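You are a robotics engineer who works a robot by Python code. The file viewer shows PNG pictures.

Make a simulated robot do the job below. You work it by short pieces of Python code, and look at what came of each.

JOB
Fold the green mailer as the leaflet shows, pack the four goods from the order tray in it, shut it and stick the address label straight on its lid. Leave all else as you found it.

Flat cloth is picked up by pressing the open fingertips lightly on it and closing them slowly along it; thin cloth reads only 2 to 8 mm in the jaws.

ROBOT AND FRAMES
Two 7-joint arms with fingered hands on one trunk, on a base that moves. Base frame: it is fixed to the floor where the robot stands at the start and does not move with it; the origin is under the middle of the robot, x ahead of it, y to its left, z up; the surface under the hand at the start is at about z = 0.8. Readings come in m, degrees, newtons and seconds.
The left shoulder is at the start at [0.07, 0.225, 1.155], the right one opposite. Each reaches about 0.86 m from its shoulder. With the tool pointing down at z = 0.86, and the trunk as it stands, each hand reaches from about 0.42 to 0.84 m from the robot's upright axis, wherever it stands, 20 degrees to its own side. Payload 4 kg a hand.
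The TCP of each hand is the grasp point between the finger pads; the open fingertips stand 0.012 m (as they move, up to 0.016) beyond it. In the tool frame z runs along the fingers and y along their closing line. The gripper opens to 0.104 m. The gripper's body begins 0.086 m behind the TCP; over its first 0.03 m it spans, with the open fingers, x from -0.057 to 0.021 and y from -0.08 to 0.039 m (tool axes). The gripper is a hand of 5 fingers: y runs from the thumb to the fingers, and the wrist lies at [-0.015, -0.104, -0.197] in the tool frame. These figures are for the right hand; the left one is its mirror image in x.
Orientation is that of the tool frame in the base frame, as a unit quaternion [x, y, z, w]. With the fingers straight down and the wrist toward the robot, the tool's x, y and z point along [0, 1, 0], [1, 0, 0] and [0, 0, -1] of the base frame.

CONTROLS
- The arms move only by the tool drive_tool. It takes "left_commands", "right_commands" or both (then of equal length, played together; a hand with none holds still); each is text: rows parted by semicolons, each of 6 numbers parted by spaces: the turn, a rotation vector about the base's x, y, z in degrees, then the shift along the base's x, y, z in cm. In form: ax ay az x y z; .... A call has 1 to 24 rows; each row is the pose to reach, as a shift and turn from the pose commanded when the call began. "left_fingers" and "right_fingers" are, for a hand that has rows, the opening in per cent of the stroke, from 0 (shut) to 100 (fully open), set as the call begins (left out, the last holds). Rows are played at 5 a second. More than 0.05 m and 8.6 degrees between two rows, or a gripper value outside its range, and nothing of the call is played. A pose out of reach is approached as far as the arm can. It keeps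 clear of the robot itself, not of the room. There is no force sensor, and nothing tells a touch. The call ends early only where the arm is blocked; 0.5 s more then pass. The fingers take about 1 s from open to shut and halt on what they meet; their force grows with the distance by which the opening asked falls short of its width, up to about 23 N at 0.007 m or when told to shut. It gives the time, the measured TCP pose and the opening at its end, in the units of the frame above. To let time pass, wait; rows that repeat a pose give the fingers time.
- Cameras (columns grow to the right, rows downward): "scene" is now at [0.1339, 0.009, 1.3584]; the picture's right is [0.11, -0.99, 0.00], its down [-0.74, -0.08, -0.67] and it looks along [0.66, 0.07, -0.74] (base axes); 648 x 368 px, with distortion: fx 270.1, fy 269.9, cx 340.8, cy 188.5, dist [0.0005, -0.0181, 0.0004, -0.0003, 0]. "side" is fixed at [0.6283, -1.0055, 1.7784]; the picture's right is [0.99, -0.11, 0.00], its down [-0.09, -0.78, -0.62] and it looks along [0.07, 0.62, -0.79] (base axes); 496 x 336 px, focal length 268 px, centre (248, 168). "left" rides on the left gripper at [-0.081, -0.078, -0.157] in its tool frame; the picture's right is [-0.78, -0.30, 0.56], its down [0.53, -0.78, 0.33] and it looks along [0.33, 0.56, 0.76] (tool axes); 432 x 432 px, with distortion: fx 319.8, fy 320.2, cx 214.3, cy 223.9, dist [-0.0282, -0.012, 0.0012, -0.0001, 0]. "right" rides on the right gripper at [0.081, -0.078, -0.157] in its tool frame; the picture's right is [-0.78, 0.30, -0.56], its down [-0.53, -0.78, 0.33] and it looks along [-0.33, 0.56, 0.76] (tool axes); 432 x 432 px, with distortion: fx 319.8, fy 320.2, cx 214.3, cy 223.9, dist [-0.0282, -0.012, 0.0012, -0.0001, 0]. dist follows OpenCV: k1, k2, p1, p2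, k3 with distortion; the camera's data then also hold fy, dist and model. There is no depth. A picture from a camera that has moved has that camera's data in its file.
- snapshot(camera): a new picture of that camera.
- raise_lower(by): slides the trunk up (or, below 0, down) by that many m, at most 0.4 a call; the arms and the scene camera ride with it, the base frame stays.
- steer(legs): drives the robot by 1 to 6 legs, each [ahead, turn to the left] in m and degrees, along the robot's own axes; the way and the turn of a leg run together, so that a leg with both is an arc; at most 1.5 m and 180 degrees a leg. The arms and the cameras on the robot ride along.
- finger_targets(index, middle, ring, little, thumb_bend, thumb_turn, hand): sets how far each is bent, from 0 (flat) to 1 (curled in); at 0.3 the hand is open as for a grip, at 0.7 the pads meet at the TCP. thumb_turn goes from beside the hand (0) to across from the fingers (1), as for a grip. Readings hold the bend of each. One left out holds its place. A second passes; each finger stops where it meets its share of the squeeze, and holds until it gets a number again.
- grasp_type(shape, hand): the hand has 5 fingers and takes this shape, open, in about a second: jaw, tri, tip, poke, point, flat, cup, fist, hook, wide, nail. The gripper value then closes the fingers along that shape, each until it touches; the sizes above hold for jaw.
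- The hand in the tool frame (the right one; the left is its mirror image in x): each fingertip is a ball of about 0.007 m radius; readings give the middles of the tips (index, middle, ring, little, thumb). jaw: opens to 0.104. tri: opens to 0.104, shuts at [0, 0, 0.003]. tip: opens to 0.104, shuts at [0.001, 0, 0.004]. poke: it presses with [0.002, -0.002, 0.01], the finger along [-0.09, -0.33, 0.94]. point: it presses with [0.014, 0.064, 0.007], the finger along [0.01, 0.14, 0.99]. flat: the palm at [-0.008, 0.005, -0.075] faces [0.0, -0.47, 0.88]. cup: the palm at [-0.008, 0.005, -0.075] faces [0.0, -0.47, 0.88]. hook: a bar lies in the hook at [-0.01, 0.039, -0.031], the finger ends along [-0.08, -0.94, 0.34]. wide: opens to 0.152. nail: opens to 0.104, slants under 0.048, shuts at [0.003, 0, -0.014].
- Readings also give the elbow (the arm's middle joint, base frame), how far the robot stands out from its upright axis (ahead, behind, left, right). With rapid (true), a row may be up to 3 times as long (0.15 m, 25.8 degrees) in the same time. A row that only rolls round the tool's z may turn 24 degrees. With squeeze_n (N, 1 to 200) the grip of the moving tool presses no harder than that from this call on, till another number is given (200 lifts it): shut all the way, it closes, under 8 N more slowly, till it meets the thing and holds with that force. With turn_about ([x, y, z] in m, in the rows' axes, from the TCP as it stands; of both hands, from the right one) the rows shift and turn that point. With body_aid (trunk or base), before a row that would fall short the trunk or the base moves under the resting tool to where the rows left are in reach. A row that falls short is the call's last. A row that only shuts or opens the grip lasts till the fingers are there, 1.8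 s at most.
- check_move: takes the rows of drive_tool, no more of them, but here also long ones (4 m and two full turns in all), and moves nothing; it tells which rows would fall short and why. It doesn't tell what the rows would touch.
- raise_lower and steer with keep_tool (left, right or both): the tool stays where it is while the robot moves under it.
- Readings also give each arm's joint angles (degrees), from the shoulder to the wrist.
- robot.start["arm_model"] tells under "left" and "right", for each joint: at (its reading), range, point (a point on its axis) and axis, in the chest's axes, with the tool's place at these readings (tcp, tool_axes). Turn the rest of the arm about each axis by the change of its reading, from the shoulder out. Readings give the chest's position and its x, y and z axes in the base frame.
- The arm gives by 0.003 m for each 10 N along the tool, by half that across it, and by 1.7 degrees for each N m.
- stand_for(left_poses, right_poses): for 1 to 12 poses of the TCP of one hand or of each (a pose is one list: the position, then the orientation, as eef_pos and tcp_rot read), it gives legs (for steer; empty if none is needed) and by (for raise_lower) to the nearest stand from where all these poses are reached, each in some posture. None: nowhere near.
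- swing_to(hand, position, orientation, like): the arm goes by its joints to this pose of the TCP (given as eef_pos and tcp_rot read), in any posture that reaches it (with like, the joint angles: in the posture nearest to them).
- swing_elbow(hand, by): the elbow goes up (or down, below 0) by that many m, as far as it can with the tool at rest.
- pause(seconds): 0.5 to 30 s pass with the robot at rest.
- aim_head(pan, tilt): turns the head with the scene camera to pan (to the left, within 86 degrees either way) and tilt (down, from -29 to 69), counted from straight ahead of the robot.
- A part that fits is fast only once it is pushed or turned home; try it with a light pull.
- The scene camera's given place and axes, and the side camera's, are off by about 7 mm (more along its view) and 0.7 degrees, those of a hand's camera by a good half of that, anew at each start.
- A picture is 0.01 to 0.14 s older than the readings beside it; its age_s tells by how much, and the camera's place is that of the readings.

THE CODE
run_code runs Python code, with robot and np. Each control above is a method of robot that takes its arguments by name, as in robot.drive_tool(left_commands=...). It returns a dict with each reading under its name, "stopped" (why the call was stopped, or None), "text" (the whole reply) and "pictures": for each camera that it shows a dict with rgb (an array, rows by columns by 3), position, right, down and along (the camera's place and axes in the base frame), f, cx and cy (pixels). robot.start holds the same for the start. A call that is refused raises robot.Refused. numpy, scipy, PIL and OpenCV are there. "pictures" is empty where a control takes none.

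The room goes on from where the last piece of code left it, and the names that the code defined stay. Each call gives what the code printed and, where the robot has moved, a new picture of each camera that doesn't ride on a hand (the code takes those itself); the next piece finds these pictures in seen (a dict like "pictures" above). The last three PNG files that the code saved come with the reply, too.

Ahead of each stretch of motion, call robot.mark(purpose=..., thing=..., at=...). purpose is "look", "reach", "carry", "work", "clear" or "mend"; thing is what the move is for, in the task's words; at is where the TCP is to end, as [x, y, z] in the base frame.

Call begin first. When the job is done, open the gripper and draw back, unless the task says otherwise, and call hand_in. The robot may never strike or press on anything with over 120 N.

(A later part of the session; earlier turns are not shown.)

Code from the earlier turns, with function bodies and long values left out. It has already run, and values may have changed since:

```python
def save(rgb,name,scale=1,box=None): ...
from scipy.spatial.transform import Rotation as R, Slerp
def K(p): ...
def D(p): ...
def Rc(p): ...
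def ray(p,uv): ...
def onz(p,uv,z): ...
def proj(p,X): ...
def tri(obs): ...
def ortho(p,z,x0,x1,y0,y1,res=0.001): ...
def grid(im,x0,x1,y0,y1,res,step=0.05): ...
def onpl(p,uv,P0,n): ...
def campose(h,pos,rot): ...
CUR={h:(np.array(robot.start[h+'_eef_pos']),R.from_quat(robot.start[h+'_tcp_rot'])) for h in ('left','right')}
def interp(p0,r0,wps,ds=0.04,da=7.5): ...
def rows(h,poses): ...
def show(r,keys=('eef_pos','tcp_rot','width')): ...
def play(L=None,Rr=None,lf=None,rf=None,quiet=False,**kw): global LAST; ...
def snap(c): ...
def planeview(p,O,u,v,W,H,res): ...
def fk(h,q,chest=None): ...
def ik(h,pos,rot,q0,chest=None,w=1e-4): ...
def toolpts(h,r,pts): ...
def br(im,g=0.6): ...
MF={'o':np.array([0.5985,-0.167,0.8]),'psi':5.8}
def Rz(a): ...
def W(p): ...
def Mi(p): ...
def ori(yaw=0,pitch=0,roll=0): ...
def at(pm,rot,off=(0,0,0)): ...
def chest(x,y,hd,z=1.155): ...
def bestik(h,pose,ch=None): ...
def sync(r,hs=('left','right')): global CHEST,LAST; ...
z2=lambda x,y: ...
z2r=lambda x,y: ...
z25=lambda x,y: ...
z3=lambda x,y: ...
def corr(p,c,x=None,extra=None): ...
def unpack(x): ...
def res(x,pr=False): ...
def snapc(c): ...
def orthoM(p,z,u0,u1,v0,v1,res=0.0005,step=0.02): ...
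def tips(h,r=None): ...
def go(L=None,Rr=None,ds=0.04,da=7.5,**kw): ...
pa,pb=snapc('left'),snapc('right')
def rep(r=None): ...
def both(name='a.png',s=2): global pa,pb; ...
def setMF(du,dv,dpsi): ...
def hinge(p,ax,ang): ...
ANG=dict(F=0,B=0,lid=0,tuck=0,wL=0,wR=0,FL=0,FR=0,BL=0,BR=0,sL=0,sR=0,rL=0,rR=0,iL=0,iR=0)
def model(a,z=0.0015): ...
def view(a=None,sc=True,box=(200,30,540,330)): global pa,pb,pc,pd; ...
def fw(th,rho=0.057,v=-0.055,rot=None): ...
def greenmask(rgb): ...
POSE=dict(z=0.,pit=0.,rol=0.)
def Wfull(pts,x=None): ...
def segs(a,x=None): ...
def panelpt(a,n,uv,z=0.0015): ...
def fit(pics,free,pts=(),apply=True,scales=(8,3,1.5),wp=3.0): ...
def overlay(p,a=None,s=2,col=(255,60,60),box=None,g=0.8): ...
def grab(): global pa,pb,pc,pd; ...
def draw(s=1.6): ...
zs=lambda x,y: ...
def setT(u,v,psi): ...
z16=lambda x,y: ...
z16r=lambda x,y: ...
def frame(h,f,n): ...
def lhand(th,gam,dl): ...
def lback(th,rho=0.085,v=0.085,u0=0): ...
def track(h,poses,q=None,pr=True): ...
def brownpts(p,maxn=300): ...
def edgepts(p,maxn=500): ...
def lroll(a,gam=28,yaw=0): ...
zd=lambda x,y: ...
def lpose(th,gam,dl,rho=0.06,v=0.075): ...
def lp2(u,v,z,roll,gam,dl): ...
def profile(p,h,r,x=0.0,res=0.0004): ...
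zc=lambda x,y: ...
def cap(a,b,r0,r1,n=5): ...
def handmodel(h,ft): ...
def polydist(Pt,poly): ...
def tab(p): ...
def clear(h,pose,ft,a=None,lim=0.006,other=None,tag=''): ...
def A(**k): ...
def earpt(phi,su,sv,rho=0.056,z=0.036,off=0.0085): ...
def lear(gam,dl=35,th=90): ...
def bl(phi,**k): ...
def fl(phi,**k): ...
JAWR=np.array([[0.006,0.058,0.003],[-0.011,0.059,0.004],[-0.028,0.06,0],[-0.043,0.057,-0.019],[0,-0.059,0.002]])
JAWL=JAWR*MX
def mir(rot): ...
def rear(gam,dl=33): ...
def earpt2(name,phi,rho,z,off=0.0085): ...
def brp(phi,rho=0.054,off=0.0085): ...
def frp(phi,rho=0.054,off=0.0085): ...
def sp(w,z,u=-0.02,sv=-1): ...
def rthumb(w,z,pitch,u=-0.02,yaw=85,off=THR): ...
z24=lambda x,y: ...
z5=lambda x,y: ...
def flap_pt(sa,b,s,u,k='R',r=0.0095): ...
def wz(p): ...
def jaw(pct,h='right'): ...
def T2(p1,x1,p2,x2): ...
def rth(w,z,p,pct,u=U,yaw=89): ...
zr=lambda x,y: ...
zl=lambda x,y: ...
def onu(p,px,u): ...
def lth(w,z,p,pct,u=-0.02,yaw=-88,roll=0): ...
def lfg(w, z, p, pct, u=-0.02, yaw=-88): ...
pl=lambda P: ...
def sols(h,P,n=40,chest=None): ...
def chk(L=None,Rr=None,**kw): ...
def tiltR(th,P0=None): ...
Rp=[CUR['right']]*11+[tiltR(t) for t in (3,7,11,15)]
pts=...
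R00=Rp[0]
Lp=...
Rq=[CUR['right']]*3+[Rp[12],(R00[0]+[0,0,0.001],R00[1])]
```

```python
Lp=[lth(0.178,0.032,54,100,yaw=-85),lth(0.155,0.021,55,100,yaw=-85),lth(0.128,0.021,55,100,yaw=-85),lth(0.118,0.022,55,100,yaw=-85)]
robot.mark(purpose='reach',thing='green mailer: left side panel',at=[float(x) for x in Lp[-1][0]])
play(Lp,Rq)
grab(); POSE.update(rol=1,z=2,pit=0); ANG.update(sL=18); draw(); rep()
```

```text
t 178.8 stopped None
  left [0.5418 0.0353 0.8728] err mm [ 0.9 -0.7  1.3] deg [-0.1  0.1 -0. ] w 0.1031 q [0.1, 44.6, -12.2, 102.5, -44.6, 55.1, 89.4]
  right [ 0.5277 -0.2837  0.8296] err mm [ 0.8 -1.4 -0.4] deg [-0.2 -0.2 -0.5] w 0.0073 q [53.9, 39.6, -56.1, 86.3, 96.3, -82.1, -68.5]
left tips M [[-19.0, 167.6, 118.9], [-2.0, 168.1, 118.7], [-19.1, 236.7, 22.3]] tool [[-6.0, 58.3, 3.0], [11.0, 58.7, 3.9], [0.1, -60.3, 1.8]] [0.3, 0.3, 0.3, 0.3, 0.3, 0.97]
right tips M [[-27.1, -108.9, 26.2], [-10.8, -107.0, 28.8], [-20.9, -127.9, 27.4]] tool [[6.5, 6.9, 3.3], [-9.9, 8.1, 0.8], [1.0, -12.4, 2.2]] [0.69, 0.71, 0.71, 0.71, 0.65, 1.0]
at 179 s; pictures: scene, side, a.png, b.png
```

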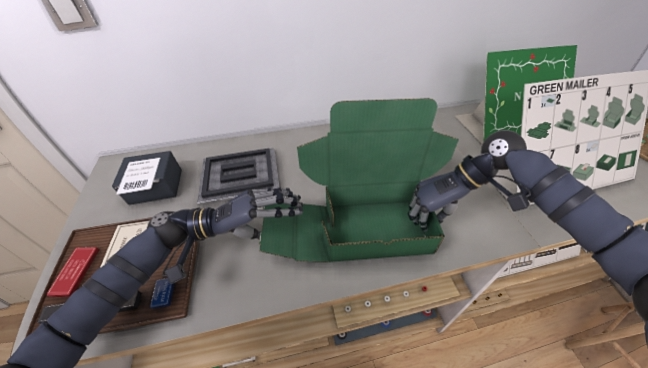

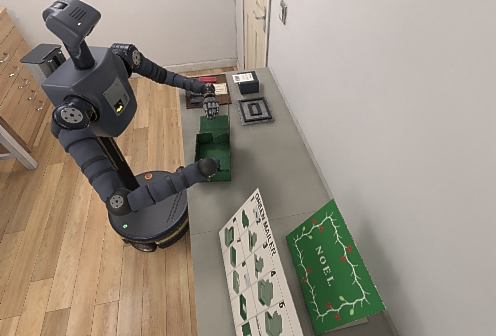

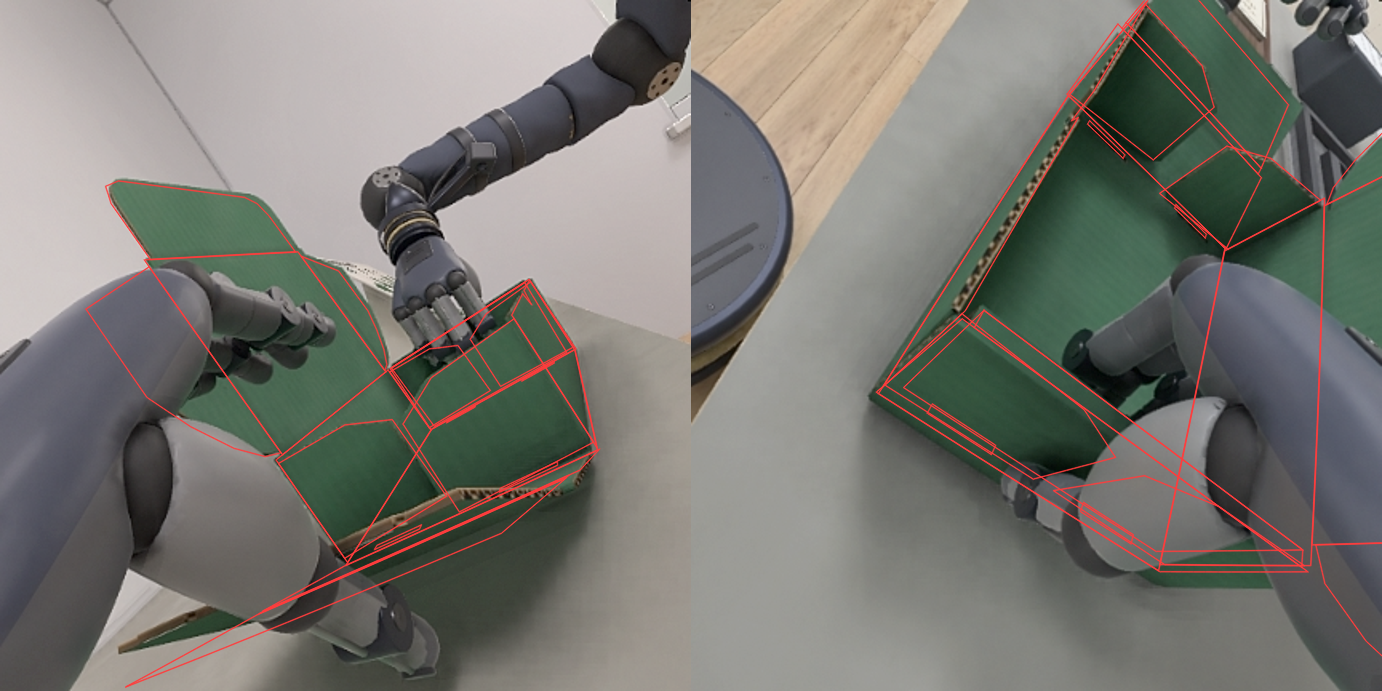

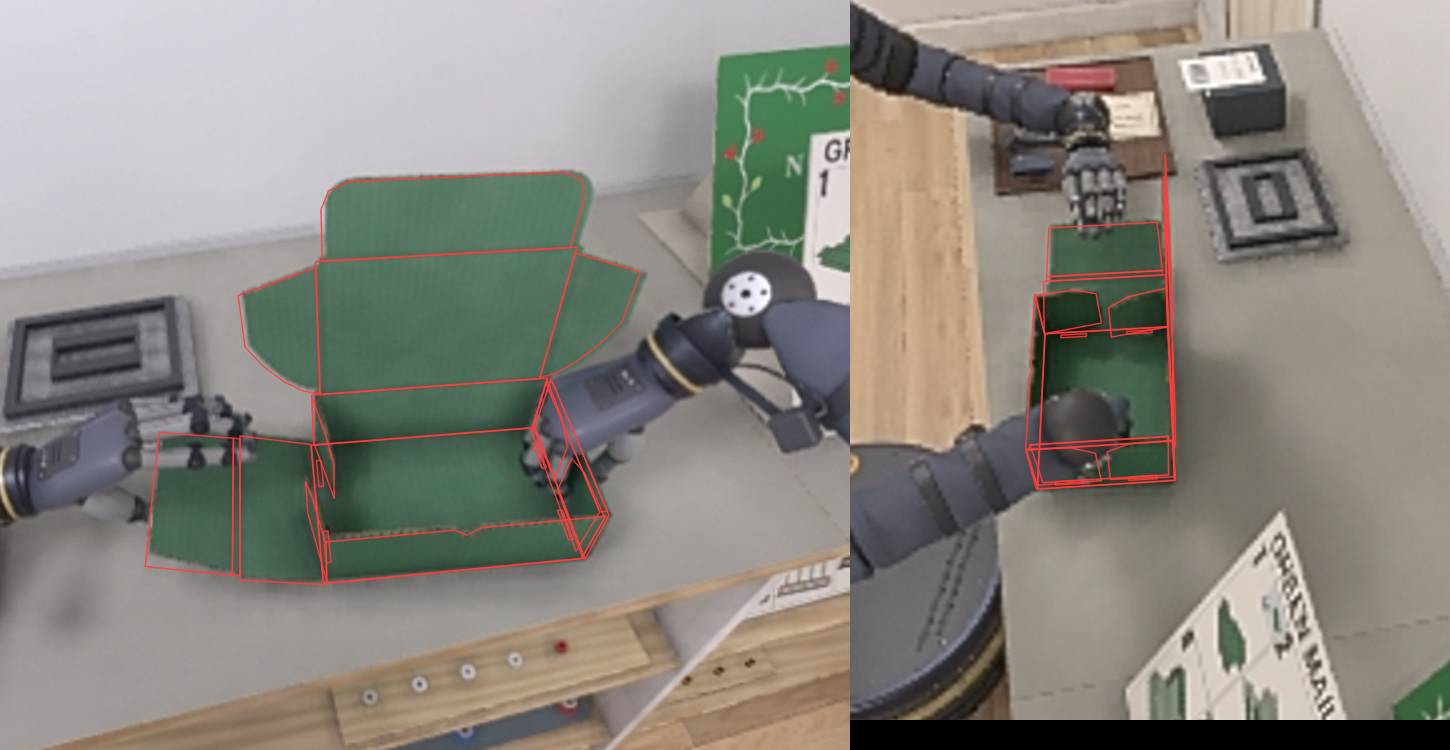

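```python
pR=CUR['right']
Rq=[(pR[0]+[0,0,0.001],pR[1]),(pR[0]+[0,0,0.006],pR[1]),(pR[0]+[0,0,0.04],pR[1]),at(sp(-0.004,0.10,-0.02),ori(90,0))]
robot.mark(purpose='reach',thing='green mailer: base, to hold it down',at=[float(x) for x in W((-0.015,-0.048,0.008))])
play(None,Rq,rf=36)
grab(); draw(); rep(); save(pb['rgb'],'r.png',2.4)
```

```text
t 180.7 stopped None
  left [0.5423 0.0351 0.8727] err mm [ 1.4 -0.9  1.2] deg [0.1 0.1 0.2] w 0.1031 q [0.1, 44.8, -12.2, 102.8, -44.6, 54.9, 89.7]
  right [ 0.5281 -0.2833  0.8979] err mm [-0.  -0.6 -2.1] deg [-0.1 -0.2  0.4] w 0.0361 q [60.1, 41.3, -54.6, 90.9, 99.8, -85.8, -60.2]
left tips M [[-18.4, 167.2, 118.7], [-1.3, 167.8, 118.5], [-18.8, 236.6, 22.3]] tool [[-6.0, 58.3, 3.0], [11.0, 58.7, 3.9], [0.1, -60.3, 1.8]] [0.3, 0.3, 0.3, 0.3, 0.3, 0.97]
right tips M [[-26.0, -88.6, 92.6], [-9.2, -89.8, 94.3], [-19.8, -141.8, 94.9]] tool [[5.8, 26.5, 5.2], [-11.0, 25.2, 3.6], [0.0, -26.7, 3.1]] [0.55, 0.56, 0.56, 0.56, 0.57, 1.0]
at 181 s; pictures: scene, side, a.png, b.png, r.png
```

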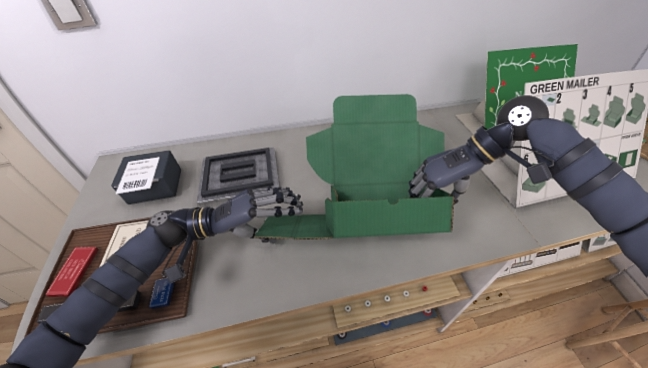

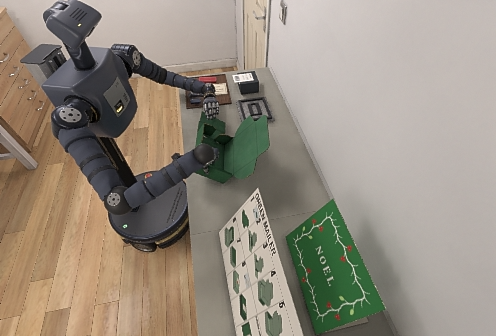

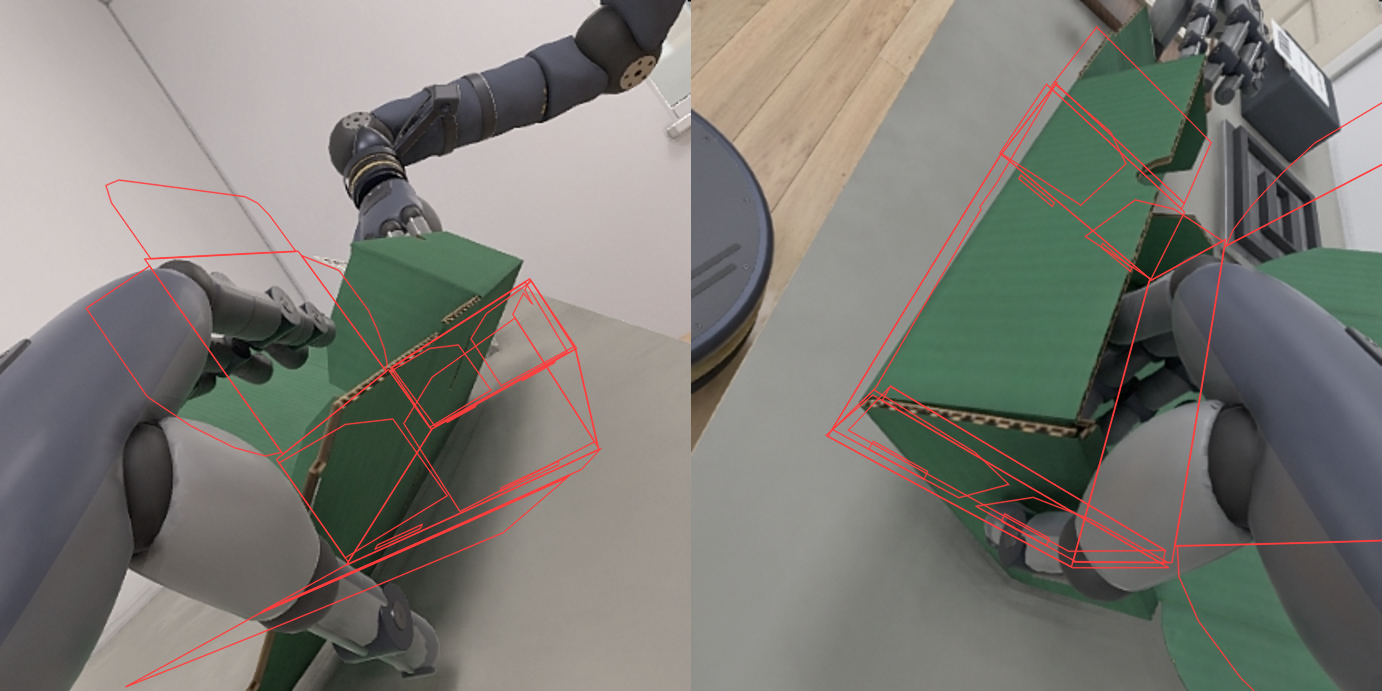

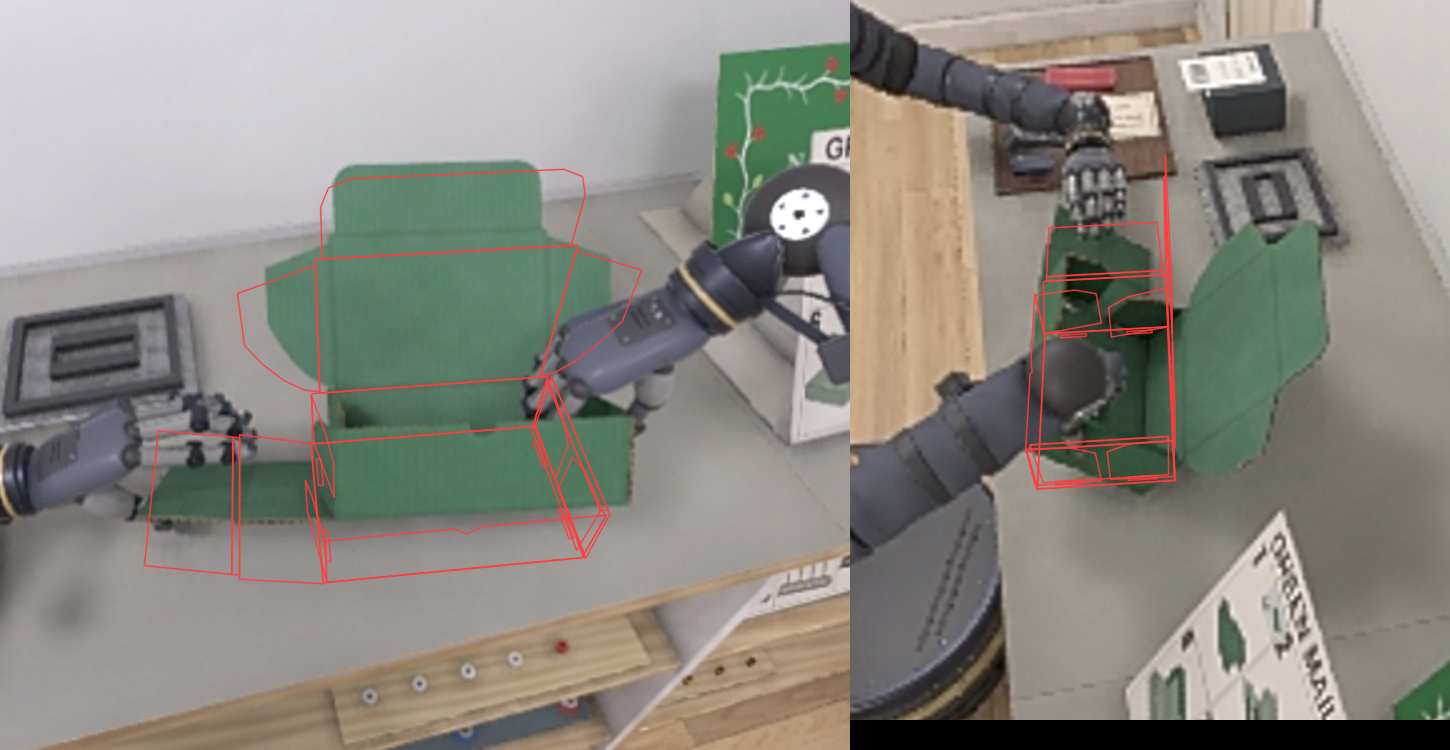

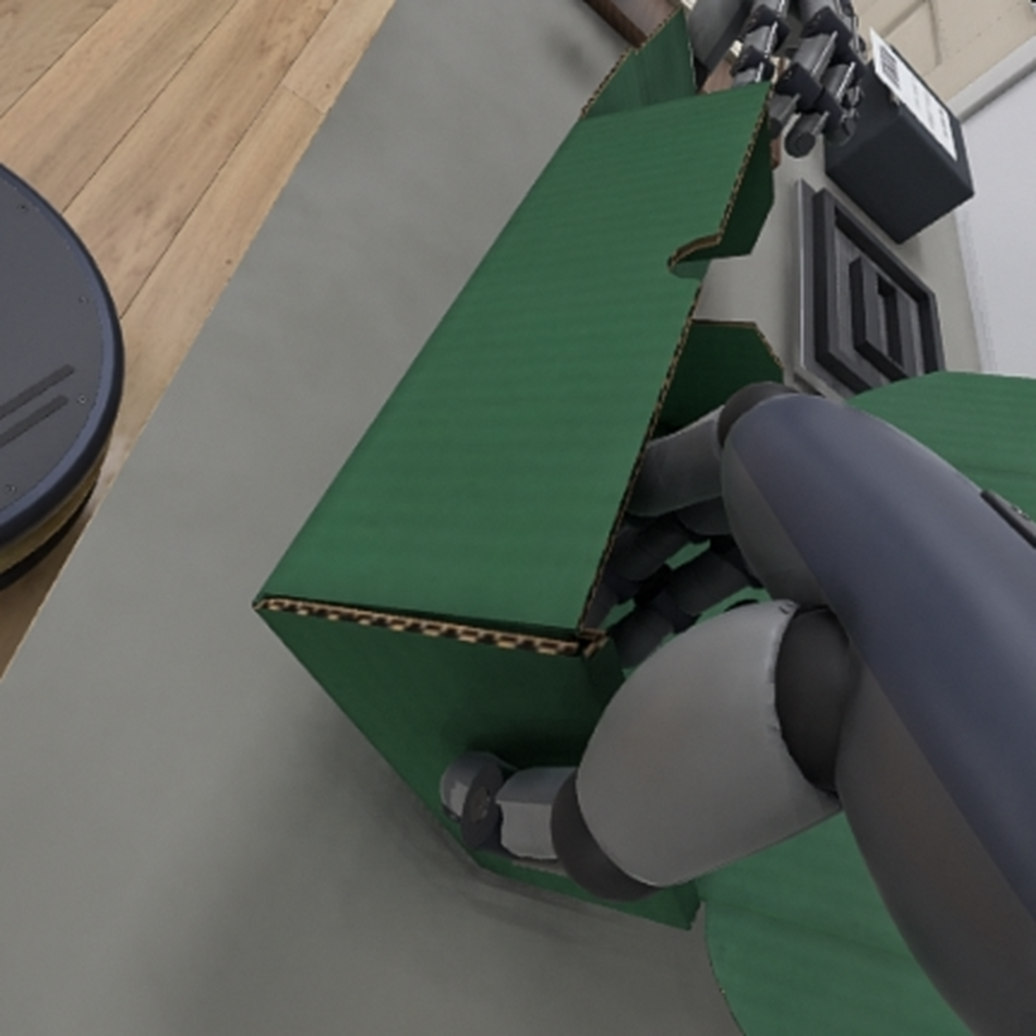

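```python
MFsave=(MF['o'].copy(),MF['psi']); ANGsave=dict(ANG)
POSE.update(pit=36,z=45,rol=0); setMF(-0.01,0,0)
pts=[(pb,'F',(-0.15,-0.1155,0),z24(580,630)),(pb,'F',(-0.15,0.1155,0),z24(768,84)),(pb,'base',(-0.078,-0.1185,0),z24(254,603)),(pb,'base',(-0.078,0.1155,0),z24(582,118)),(pb,'sR',(-0.078,-0.192,0),z24(583,655)),(pb,'sR',(0.078,-0.192,0),z24(692,928)),
(pa,'base',(-0.078,0.1155,0),z16(479,297)),(pa,'F',(-0.15,0.1155,0),z16(353,242)),(pa,'base',(-0.078,-0.1185,0),z16(523,261)),(pa,'iL',(-0.0705,0.2695),z16(337,404)),
(pc,'base',(-0.078,-0.1185,0),zc(628,503)),(pc,'base',(-0.078,0.1155,0),zc(335,518)),(pc,'F',(-0.15,0.1155,0),zc(330,428)),(pc,'wL',(0.271,0.1715),zc(266,268)),(pc,'wR',(0.271,-0.1715),zc(611,259))]
d=fit([pa,pb,pc],['u','v','psi','z','rol','pit','sL','sR','lid'],pts,wp=6)
draw()
for uv in ((-0.077,0.1185),(0.077,0.1185),(-0.077,-0.1185),(0.077,-0.1185)): print(uv,np.round(tab(Wfull(panelpt(ANG,'base',uv)))*1000,1))
def tobox(pw):
    Rm=R.from_euler('ZYX',[0,POSE['pit'],POSE['rol']],degrees=True); return Rm.inv().apply(Mi(pw)-[0,0,POSE['z']/1000])
print(np.round(tobox(W(tips('right')))*1000,1)); print(np.round(tobox(W(tips('left')))*1000,1))
```

```text
{'u': -3.2, 'v': -14.5, 'psi': -2.5, 'z': 46.3, 'rol': 0.5, 'pit': 36.0, 'sL': 2.3, 'sR': 90.4, 'lid': -7.1}
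  resid F (-0.15, 0.1155, 0) [3.2 0.3]
  resid base (-0.078, 0.1155, 0) [ 2.8 -1.2]
box in table frame [-58.7 -16.5] -9.9
(-0.077, 0.1185) [1084.7 -173.1 1693.7]
(0.077, 0.1185) [1209.2 -170.3 1603.1]
(-0.077, -0.1185) [1088.9 -410.1 1692. ]
(0.077, -0.1185) [1213.4 -407.2 1601.4]
[[ -34.9  -74.3   32.5]
 [ -22.2  -74.7   43.8]
 [ -10.9  -73.    56.6]
 [  -6.6  -69.6   75.3]
 [ -29.3 -127.1   39.8]]
[[-53.2 181.8  49.2]
 [-39.3 183.2  59. ]
 [-28.  187.8  71.1]
 [-22.9 207.   84.6]
 [  0.7 250.4 -31.3]]
at 181 s; pictures: a.png, b.png
```

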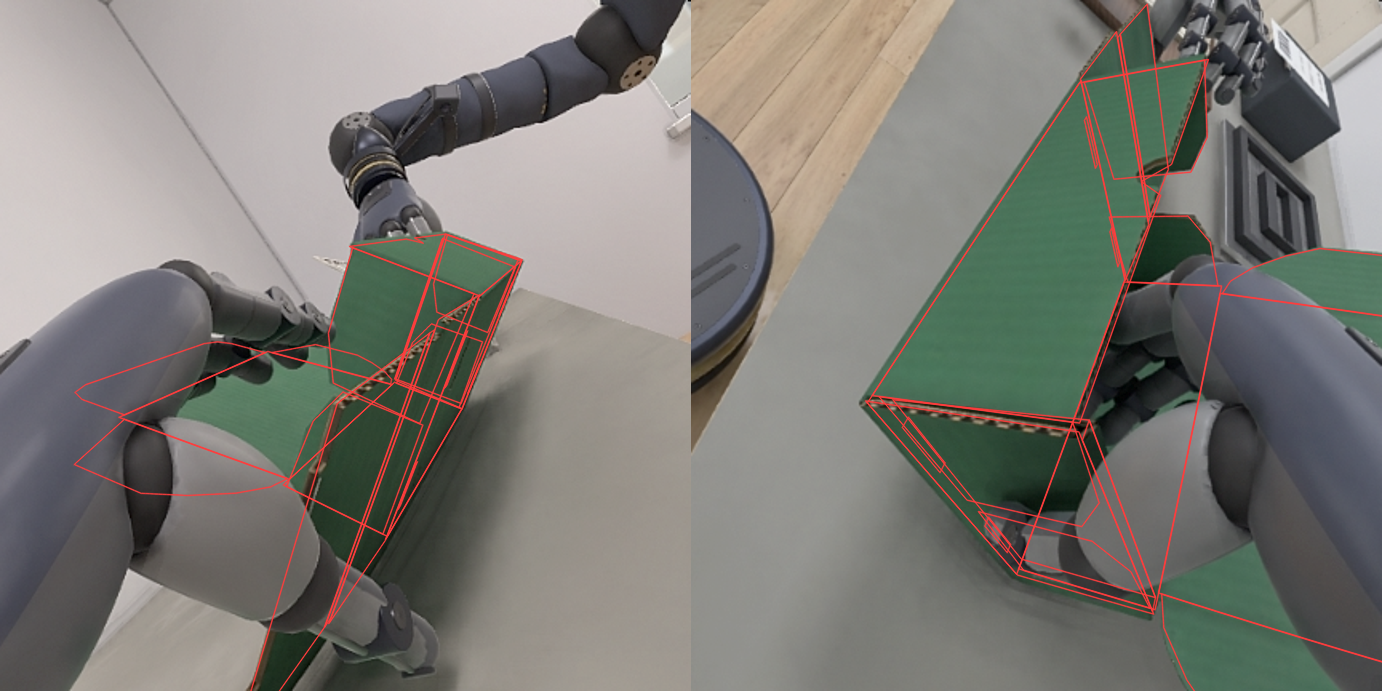

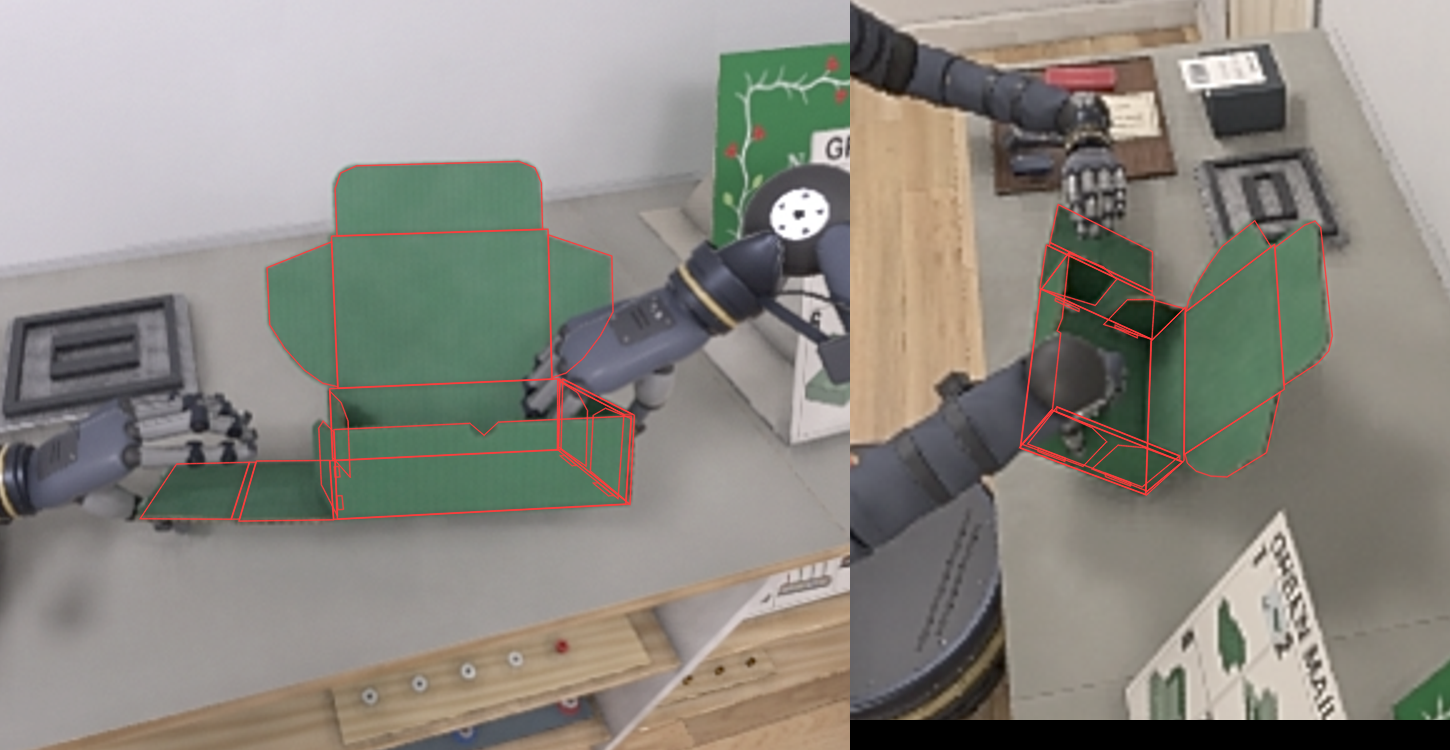

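```python
pR=CUR['right']; eu=Rz(MF['psi']).apply([1,0,0]); ev=Rz(MF['psi']).apply([0,1,0]); ez=np.array([0,0,1.])
Rq=[(pR[0]+eu*du+ez*dz,pR[1]) for du,dz in((-0.008,-0.010),(-0.012,-0.022),(-0.011,-0.036),(-0.008,-0.050),(-0.006,-0.061))]
robot.mark(purpose='mend',thing='green mailer',at=[float(x) for x in Rq[-1][0]])
play(None,Rq)
grab(); POSE.update(pit=0,z=0,rol=0); setMF(0.015,0,0); ANG.update(sL=15,rR=35,iR=100,lid=-1); draw(); rep()
```

```text
t 182.1 stopped None
  left [0.5422 0.0351 0.8726] err mm [ 1.3 -0.9  1.1] deg [-0.1  0.1  0.1] w 0.1031 q [0.1, 44.8, -12.1, 102.8, -44.6, 54.9, 89.7]
  right [ 0.5218 -0.2824  0.838 ] err mm [-0.3 -0.1 -1. ] deg [-0.2  0.  -0. ] w 0.0361 q [53.9, 41.5, -55.9, 90.0, 96.4, -80.7, -64.1]
left tips M [[-28.3, 181.5, 118.7], [-11.4, 182.8, 118.5], [-31.6, 250.5, 22.1]] tool [[-6.0, 58.3, 3.0], [11.0, 58.7, 3.9], [0.1, -60.3, 1.8]] [0.3, 0.3, 0.3, 0.3, 0.3, 0.97]
right tips M [[-30.6, -74.2, 32.7], [-13.8, -74.7, 34.3], [-22.5, -127.0, 35.0]] tool [[5.8, 26.5, 5.2], [-11.0, 25.2, 3.6], [0.0, -26.7, 3.1]] [0.55, 0.56, 0.56, 0.56, 0.57, 1.0]
at 182 s; pictures: scene, side, a.png, b.png
```

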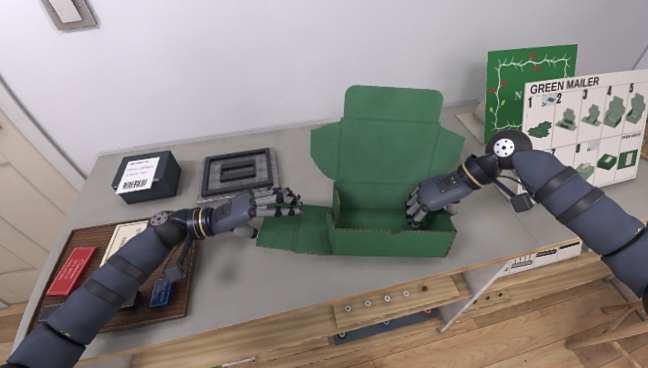

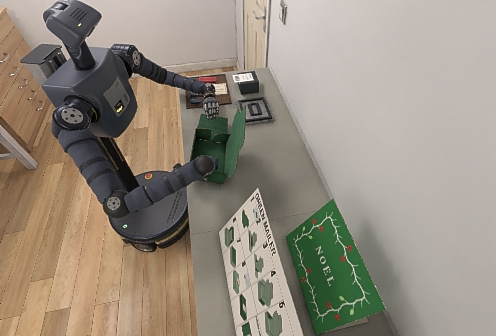

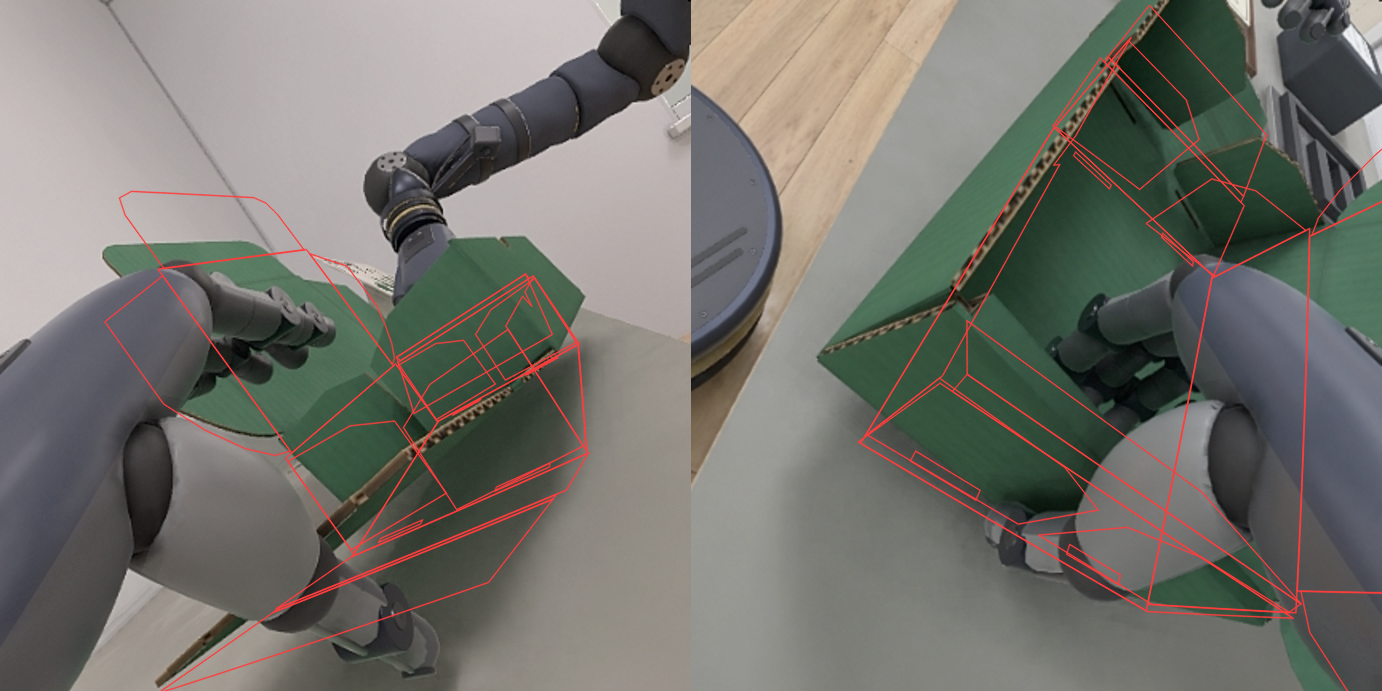

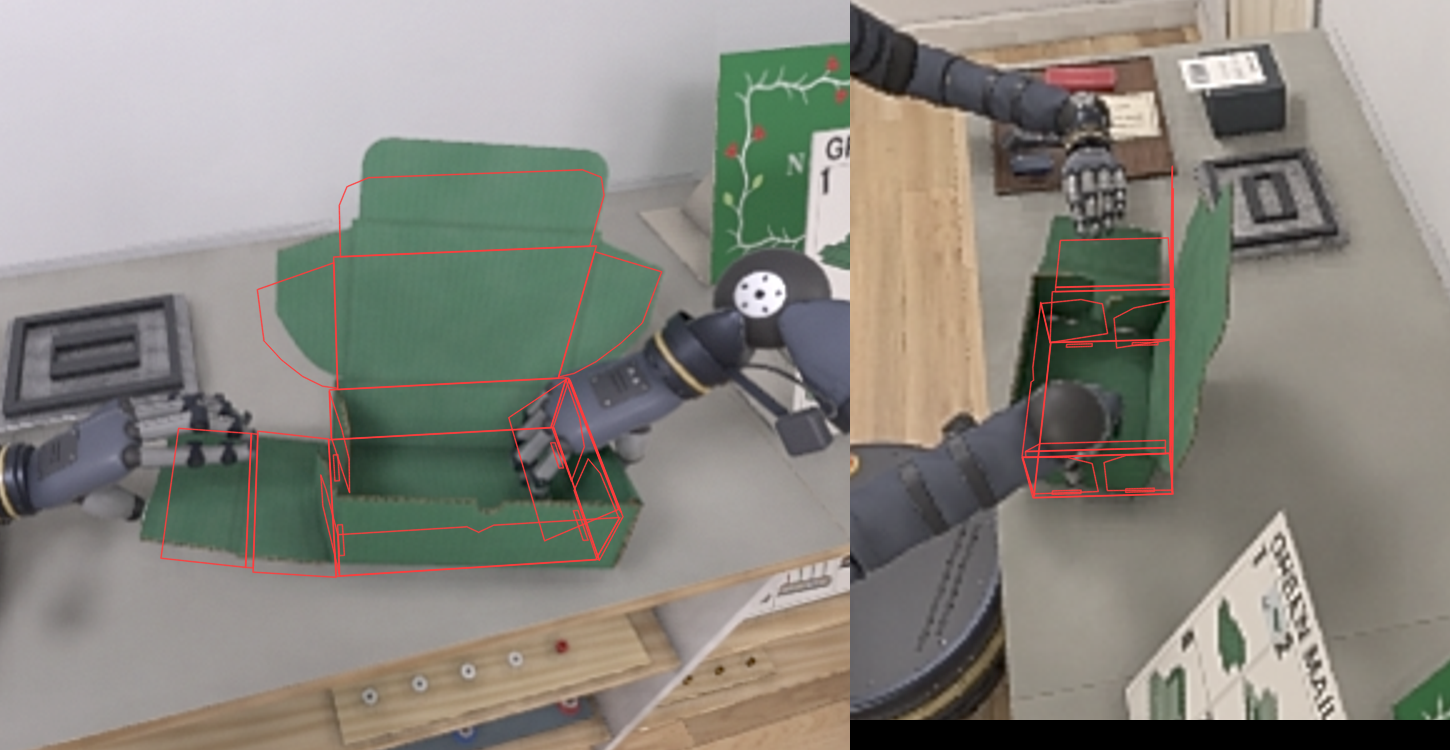

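```python
POSE.update(pit=14,z=22,rol=2); setMF(-0.015,0,0)
pts=[(pb,'F',(-0.15,-0.1155,0),z16r(953,290)),(pb,'base',(-0.078,-0.1185,0),z16r(818,356)),(pb,'sR',(-0.078,-0.192,0),z16r(945,305)),(pb,'sR',(0.078,-0.192,0),z16r(1265,624)),(pb,'B',(0.1505,0.1155),z16r(1318,222)),
(pa,'F',(-0.15,0.1155,0),z16(450,240)),(pa,'base',(-0.078,-0.1185,0),z16(585,297)),(pa,'iL',(-0.0705,0.2695),z16(409,455)),(pa,'iL',(0.0705,0.2695),z16(157,683)),(pa,'B',(0.1505,0.1155),z16(279,436)),
(pc,'base',(-0.078,-0.1185,0),zc(613,567)),(pc,'base',(-0.078,0.1155,0),zc(335,561)),(pc,'wL',(0.271,0.1715),zc(277,251)),(pc,'wR',(0.271,-0.1715),zc(662,267))]
d=fit([pa,pb,pc],['u','v','psi','z','rol','pit','sL','sR','lid'],pts,wp=6)
draw()
for uv in ((-0.077,0.1185),(0.077,0.1185),(-0.077,-0.1185),(0.077,-0.1185)): print(uv,np.round(Mi(Wfull(panelpt(ANG,'base',uv)))*1000,1))
print(np.round(tobox(W(tips('right')))*1000,1)); print(np.round(tobox(W(tips('left')))*1000,1)); save(pb['rgb'],'r.png',4,(50,150,380,432))
```

```text
{'u': -10.0, 'v': 2.3, 'psi': -2.2, 'z': 25.6, 'rol': 3.7, 'pit': 12.7, 'sL': 7.0, 'sR': 89.7, 'lid': -7.5}
  resid sR (-0.078, -0.192, 0) [3.1 2. ]
  resid sR (0.078, -0.192, 0) [-3.2 -0.4]
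  resid B (0.1505, 0.1155) [ 5.2 -2. ]
  resid base (-0.078, -0.1185, 0) [ 2.5 -1. ]
  resid iL (0.0705, 0.2695) [ 0.7 -2.6]
  resid B (0.1505, 0.1155) [ 3.1 -1.7]
  resid base (-0.078, 0.1155, 0) [-0.5  2.9]
box in table frame [-68.2 -12.5] -12.2
(-0.077, 0.1185) [-73.1 118.2  51.5]
(0.077, 0.1185) [ 77.1 118.2  17.6]
(-0.077, -0.1185) [ -76.5 -118.3   36.5]
(0.077, -0.1185) [  73.7 -118.3    2.6]
[[  -4.1  -76.    11.3]
 [  11.9  -75.6   16.5]
 [  27.4  -73.    23.7]
 [  38.7  -68.3   38.8]
 [   5.3 -128.1   19.2]]
[[-30.6 184.3  76.7]
 [-14.1 186.5  80.1]
 [  1.  192.1  86.4]
 [ 10.4 212.2  95.4]
 [-15.2 246.8 -23.1]]
at 182 s; pictures: a.png, b.png, r.png
```

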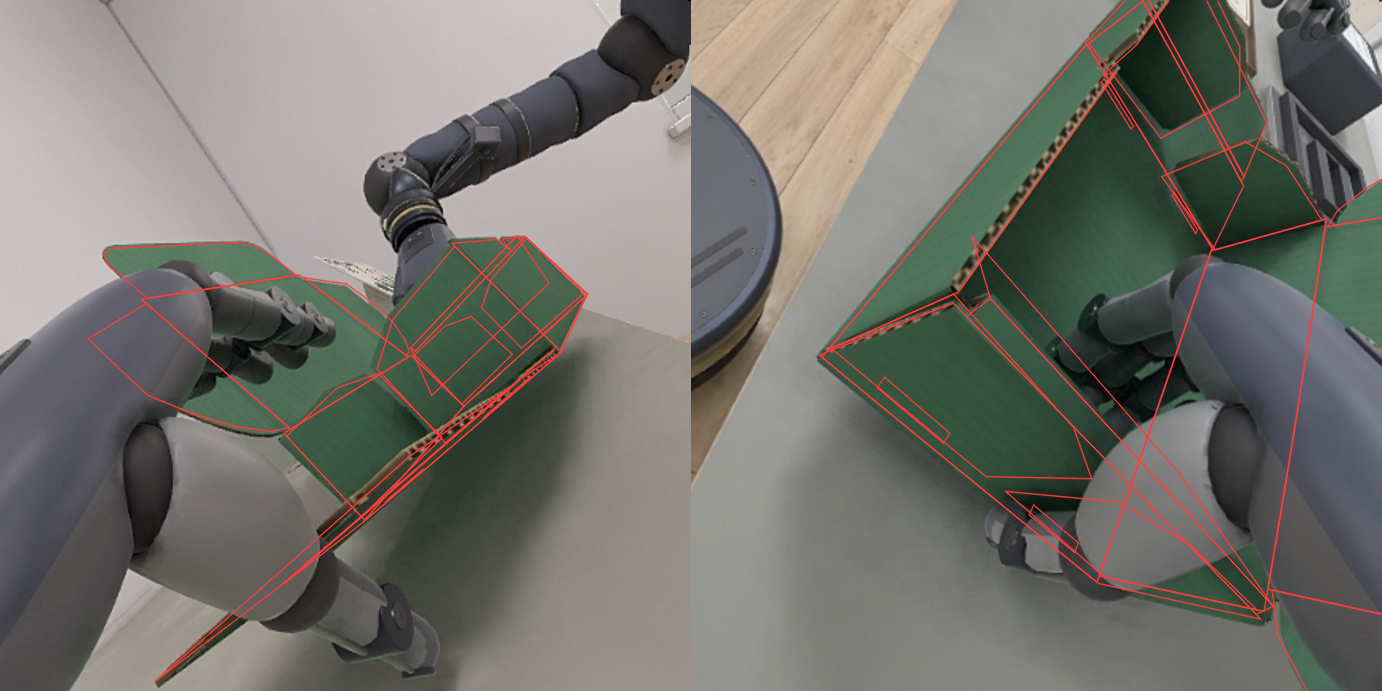

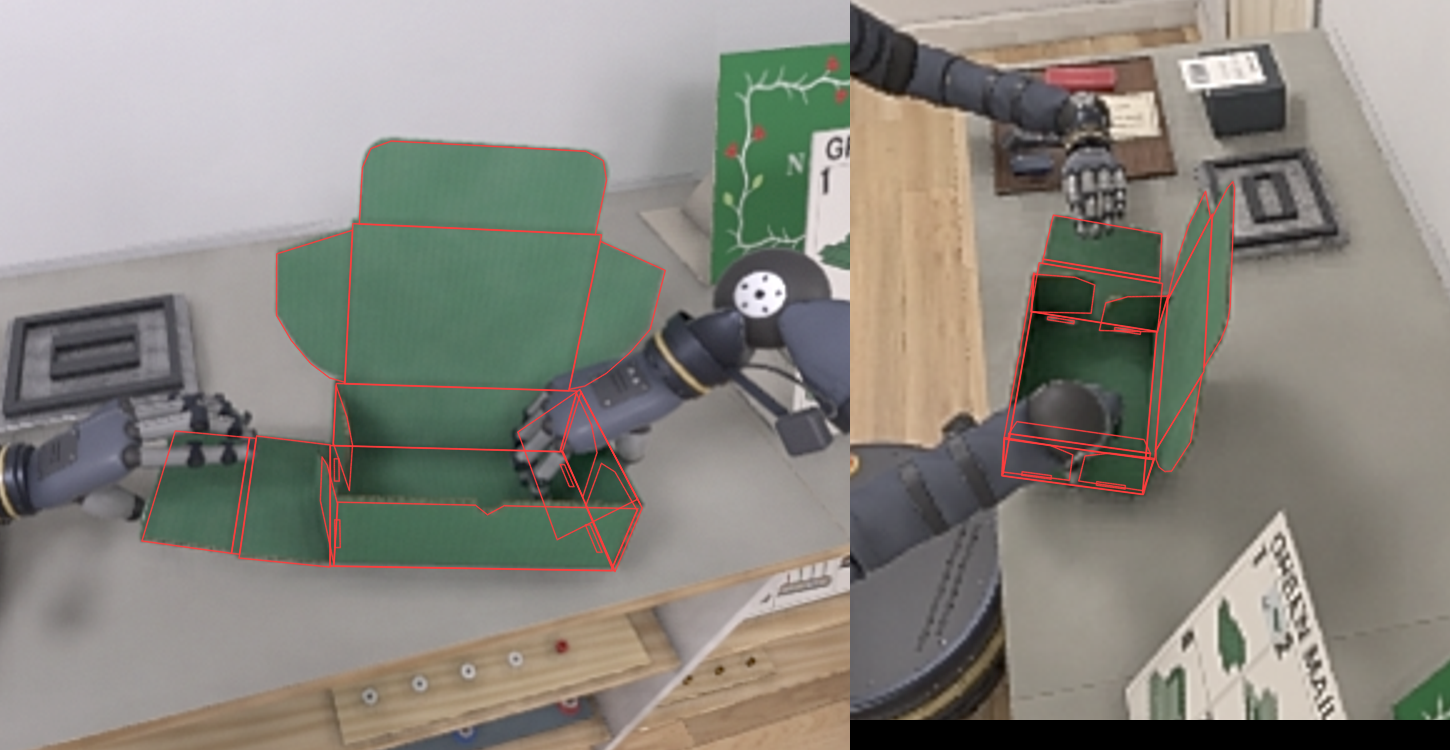

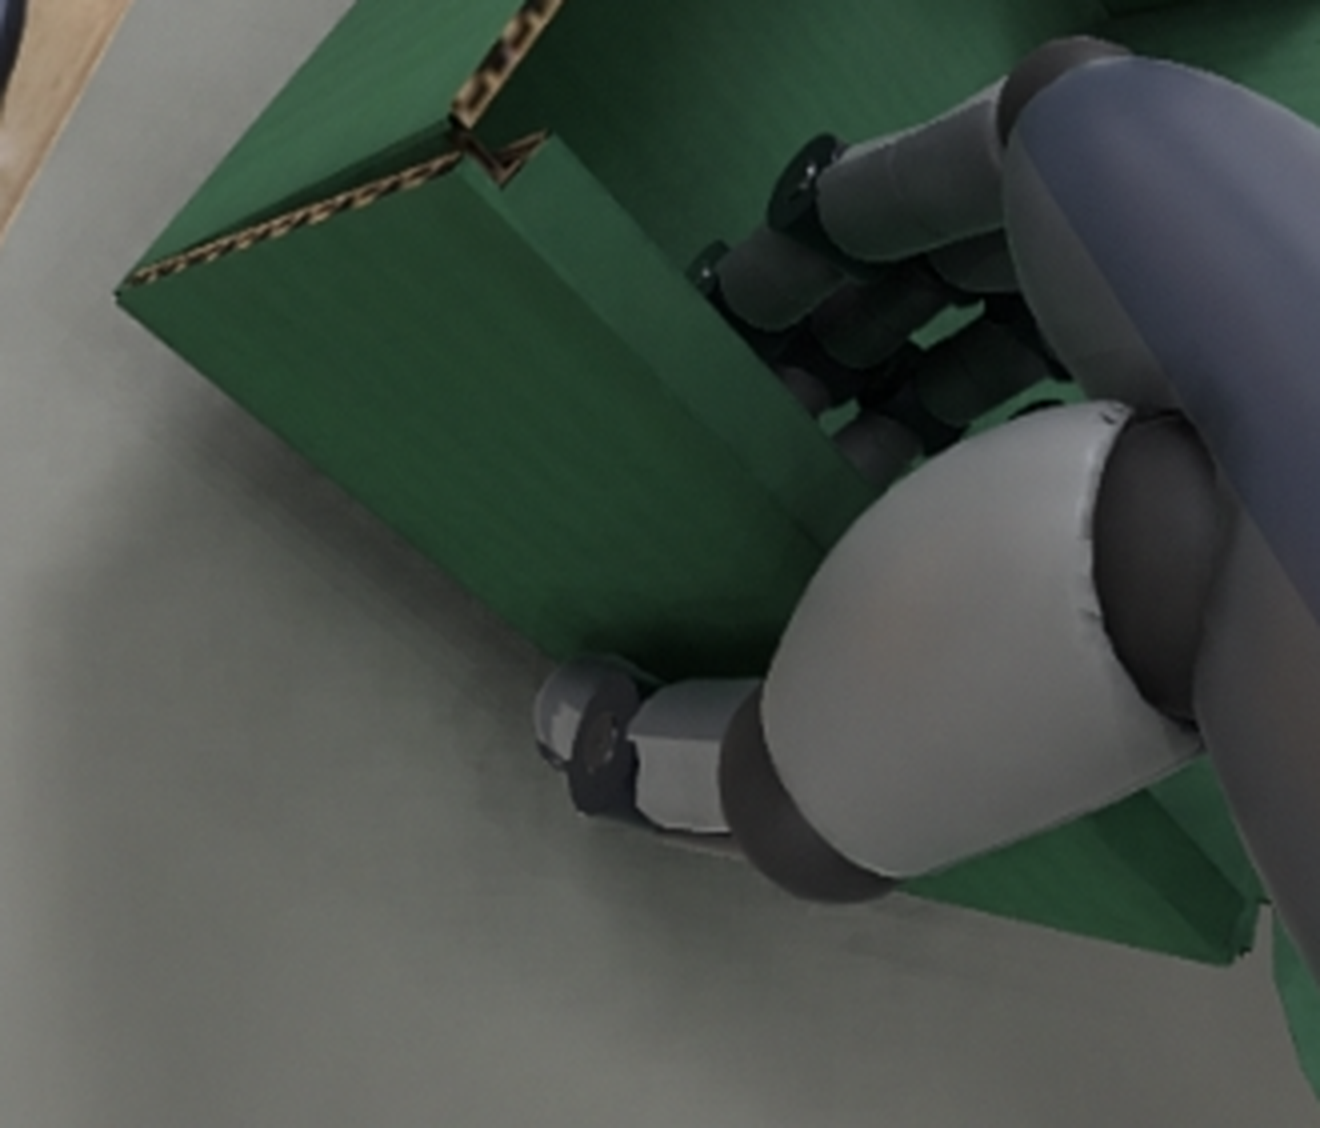

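```python
ANG.update(rR=90,iR=90,sR=90)
FT=np.array([-0.011,0.059,0.004])
cur=CUR['right']
print(np.round(Mi(cur[0]+cur[1].apply(FT))*1000,1))
Rq=[at((0.008,-0.047,0.036),ori(96,-4),FT),at((0.006,-0.045,0.034),ori(95,-9),FT),at((0.004,-0.043,0.024),ori(94,-12),FT),at((0.003,-0.043,0.013),ori(93,-12),FT),at((0.003,-0.043,0.005),ori(93,-12),FT)]
P0=dict(POSE); POSE.update(z=0,pit=0,rol=0)
clear('right',at((0.003,-0.043,0.0105),ori(93,-12),FT),JAWR,lim=0.008)
clear('right',at((0.003,-0.043,0.0105),ori(93,-5),FT),JAWR,lim=0.008)
chk(None,Rq)
```

```text
[ 11.7 -42.6  35. ]
 base/idxT 2; base/midT 0; base/ringT 4; table/idxT 5; table/midT 3; table/ringT 7
 base/idxT 2; base/midT 0; base/ringT 4; table/idxT 5; table/midT 3; table/ringT 7
every row is in reach
at 182 s; pictures: scene, side
```

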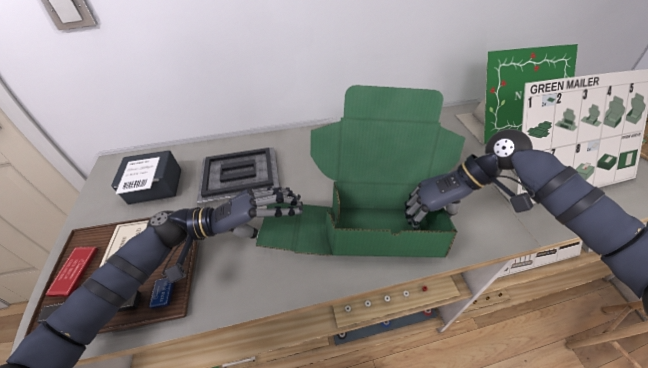

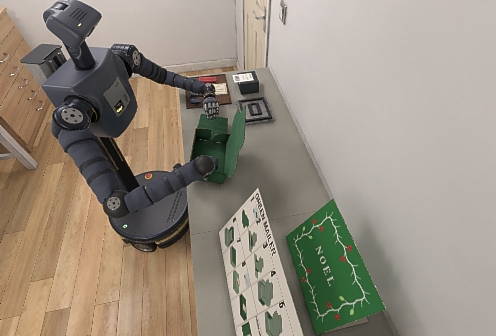

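```python
robot.mark(purpose='mend',thing='green mailer: base, to hold it down',at=[float(x) for x in Rq[-1][0]])
play(None,Rq,rf=100)
grab(); ANG.update(sL=20,lid=-1); draw(); rep(); save(pc['rgb'],'s.png',5,(280,120,500,320))
```

```text
t 183.6 stopped None
  left [0.5417 0.0355 0.8727] err mm [ 0.8 -0.5  1.2] deg [-0.1  0.1  0.1] w 0.1031 q [0.1, 44.8, -12.2, 102.7, -44.6, 54.9, 89.6]
  right [ 0.5121 -0.2786  0.8261] err mm [0.3 0.5 4.9] deg [ 0.6 -0.3  0.2] w 0.1007 q [55.9, 40.4, -60.9, 95.5, 85.8, -81.8, -54.2]
left tips M [[-11.0, 179.3, 118.8], [6.0, 181.2, 118.6], [-16.9, 248.2, 22.2]] tool [[-6.0, 58.3, 3.0], [11.0, 58.7, 3.9], [0.1, -60.3, 1.8]] [0.3, 0.3, 0.3, 0.3, 0.3, 0.97]
right tips M [[-13.5, -44.5, 11.7], [3.4, -42.7, 11.5], [-1.4, -157.5, 35.2]] tool [[5.6, 57.5, 3.1], [-11.3, 58.3, 3.2], [-0.1, -58.4, 2.4]] [0.31, 0.3, 0.3, 0.3, 0.3, 0.97]
at 184 s; pictures: scene, side, a.png, b.png, s.png
```

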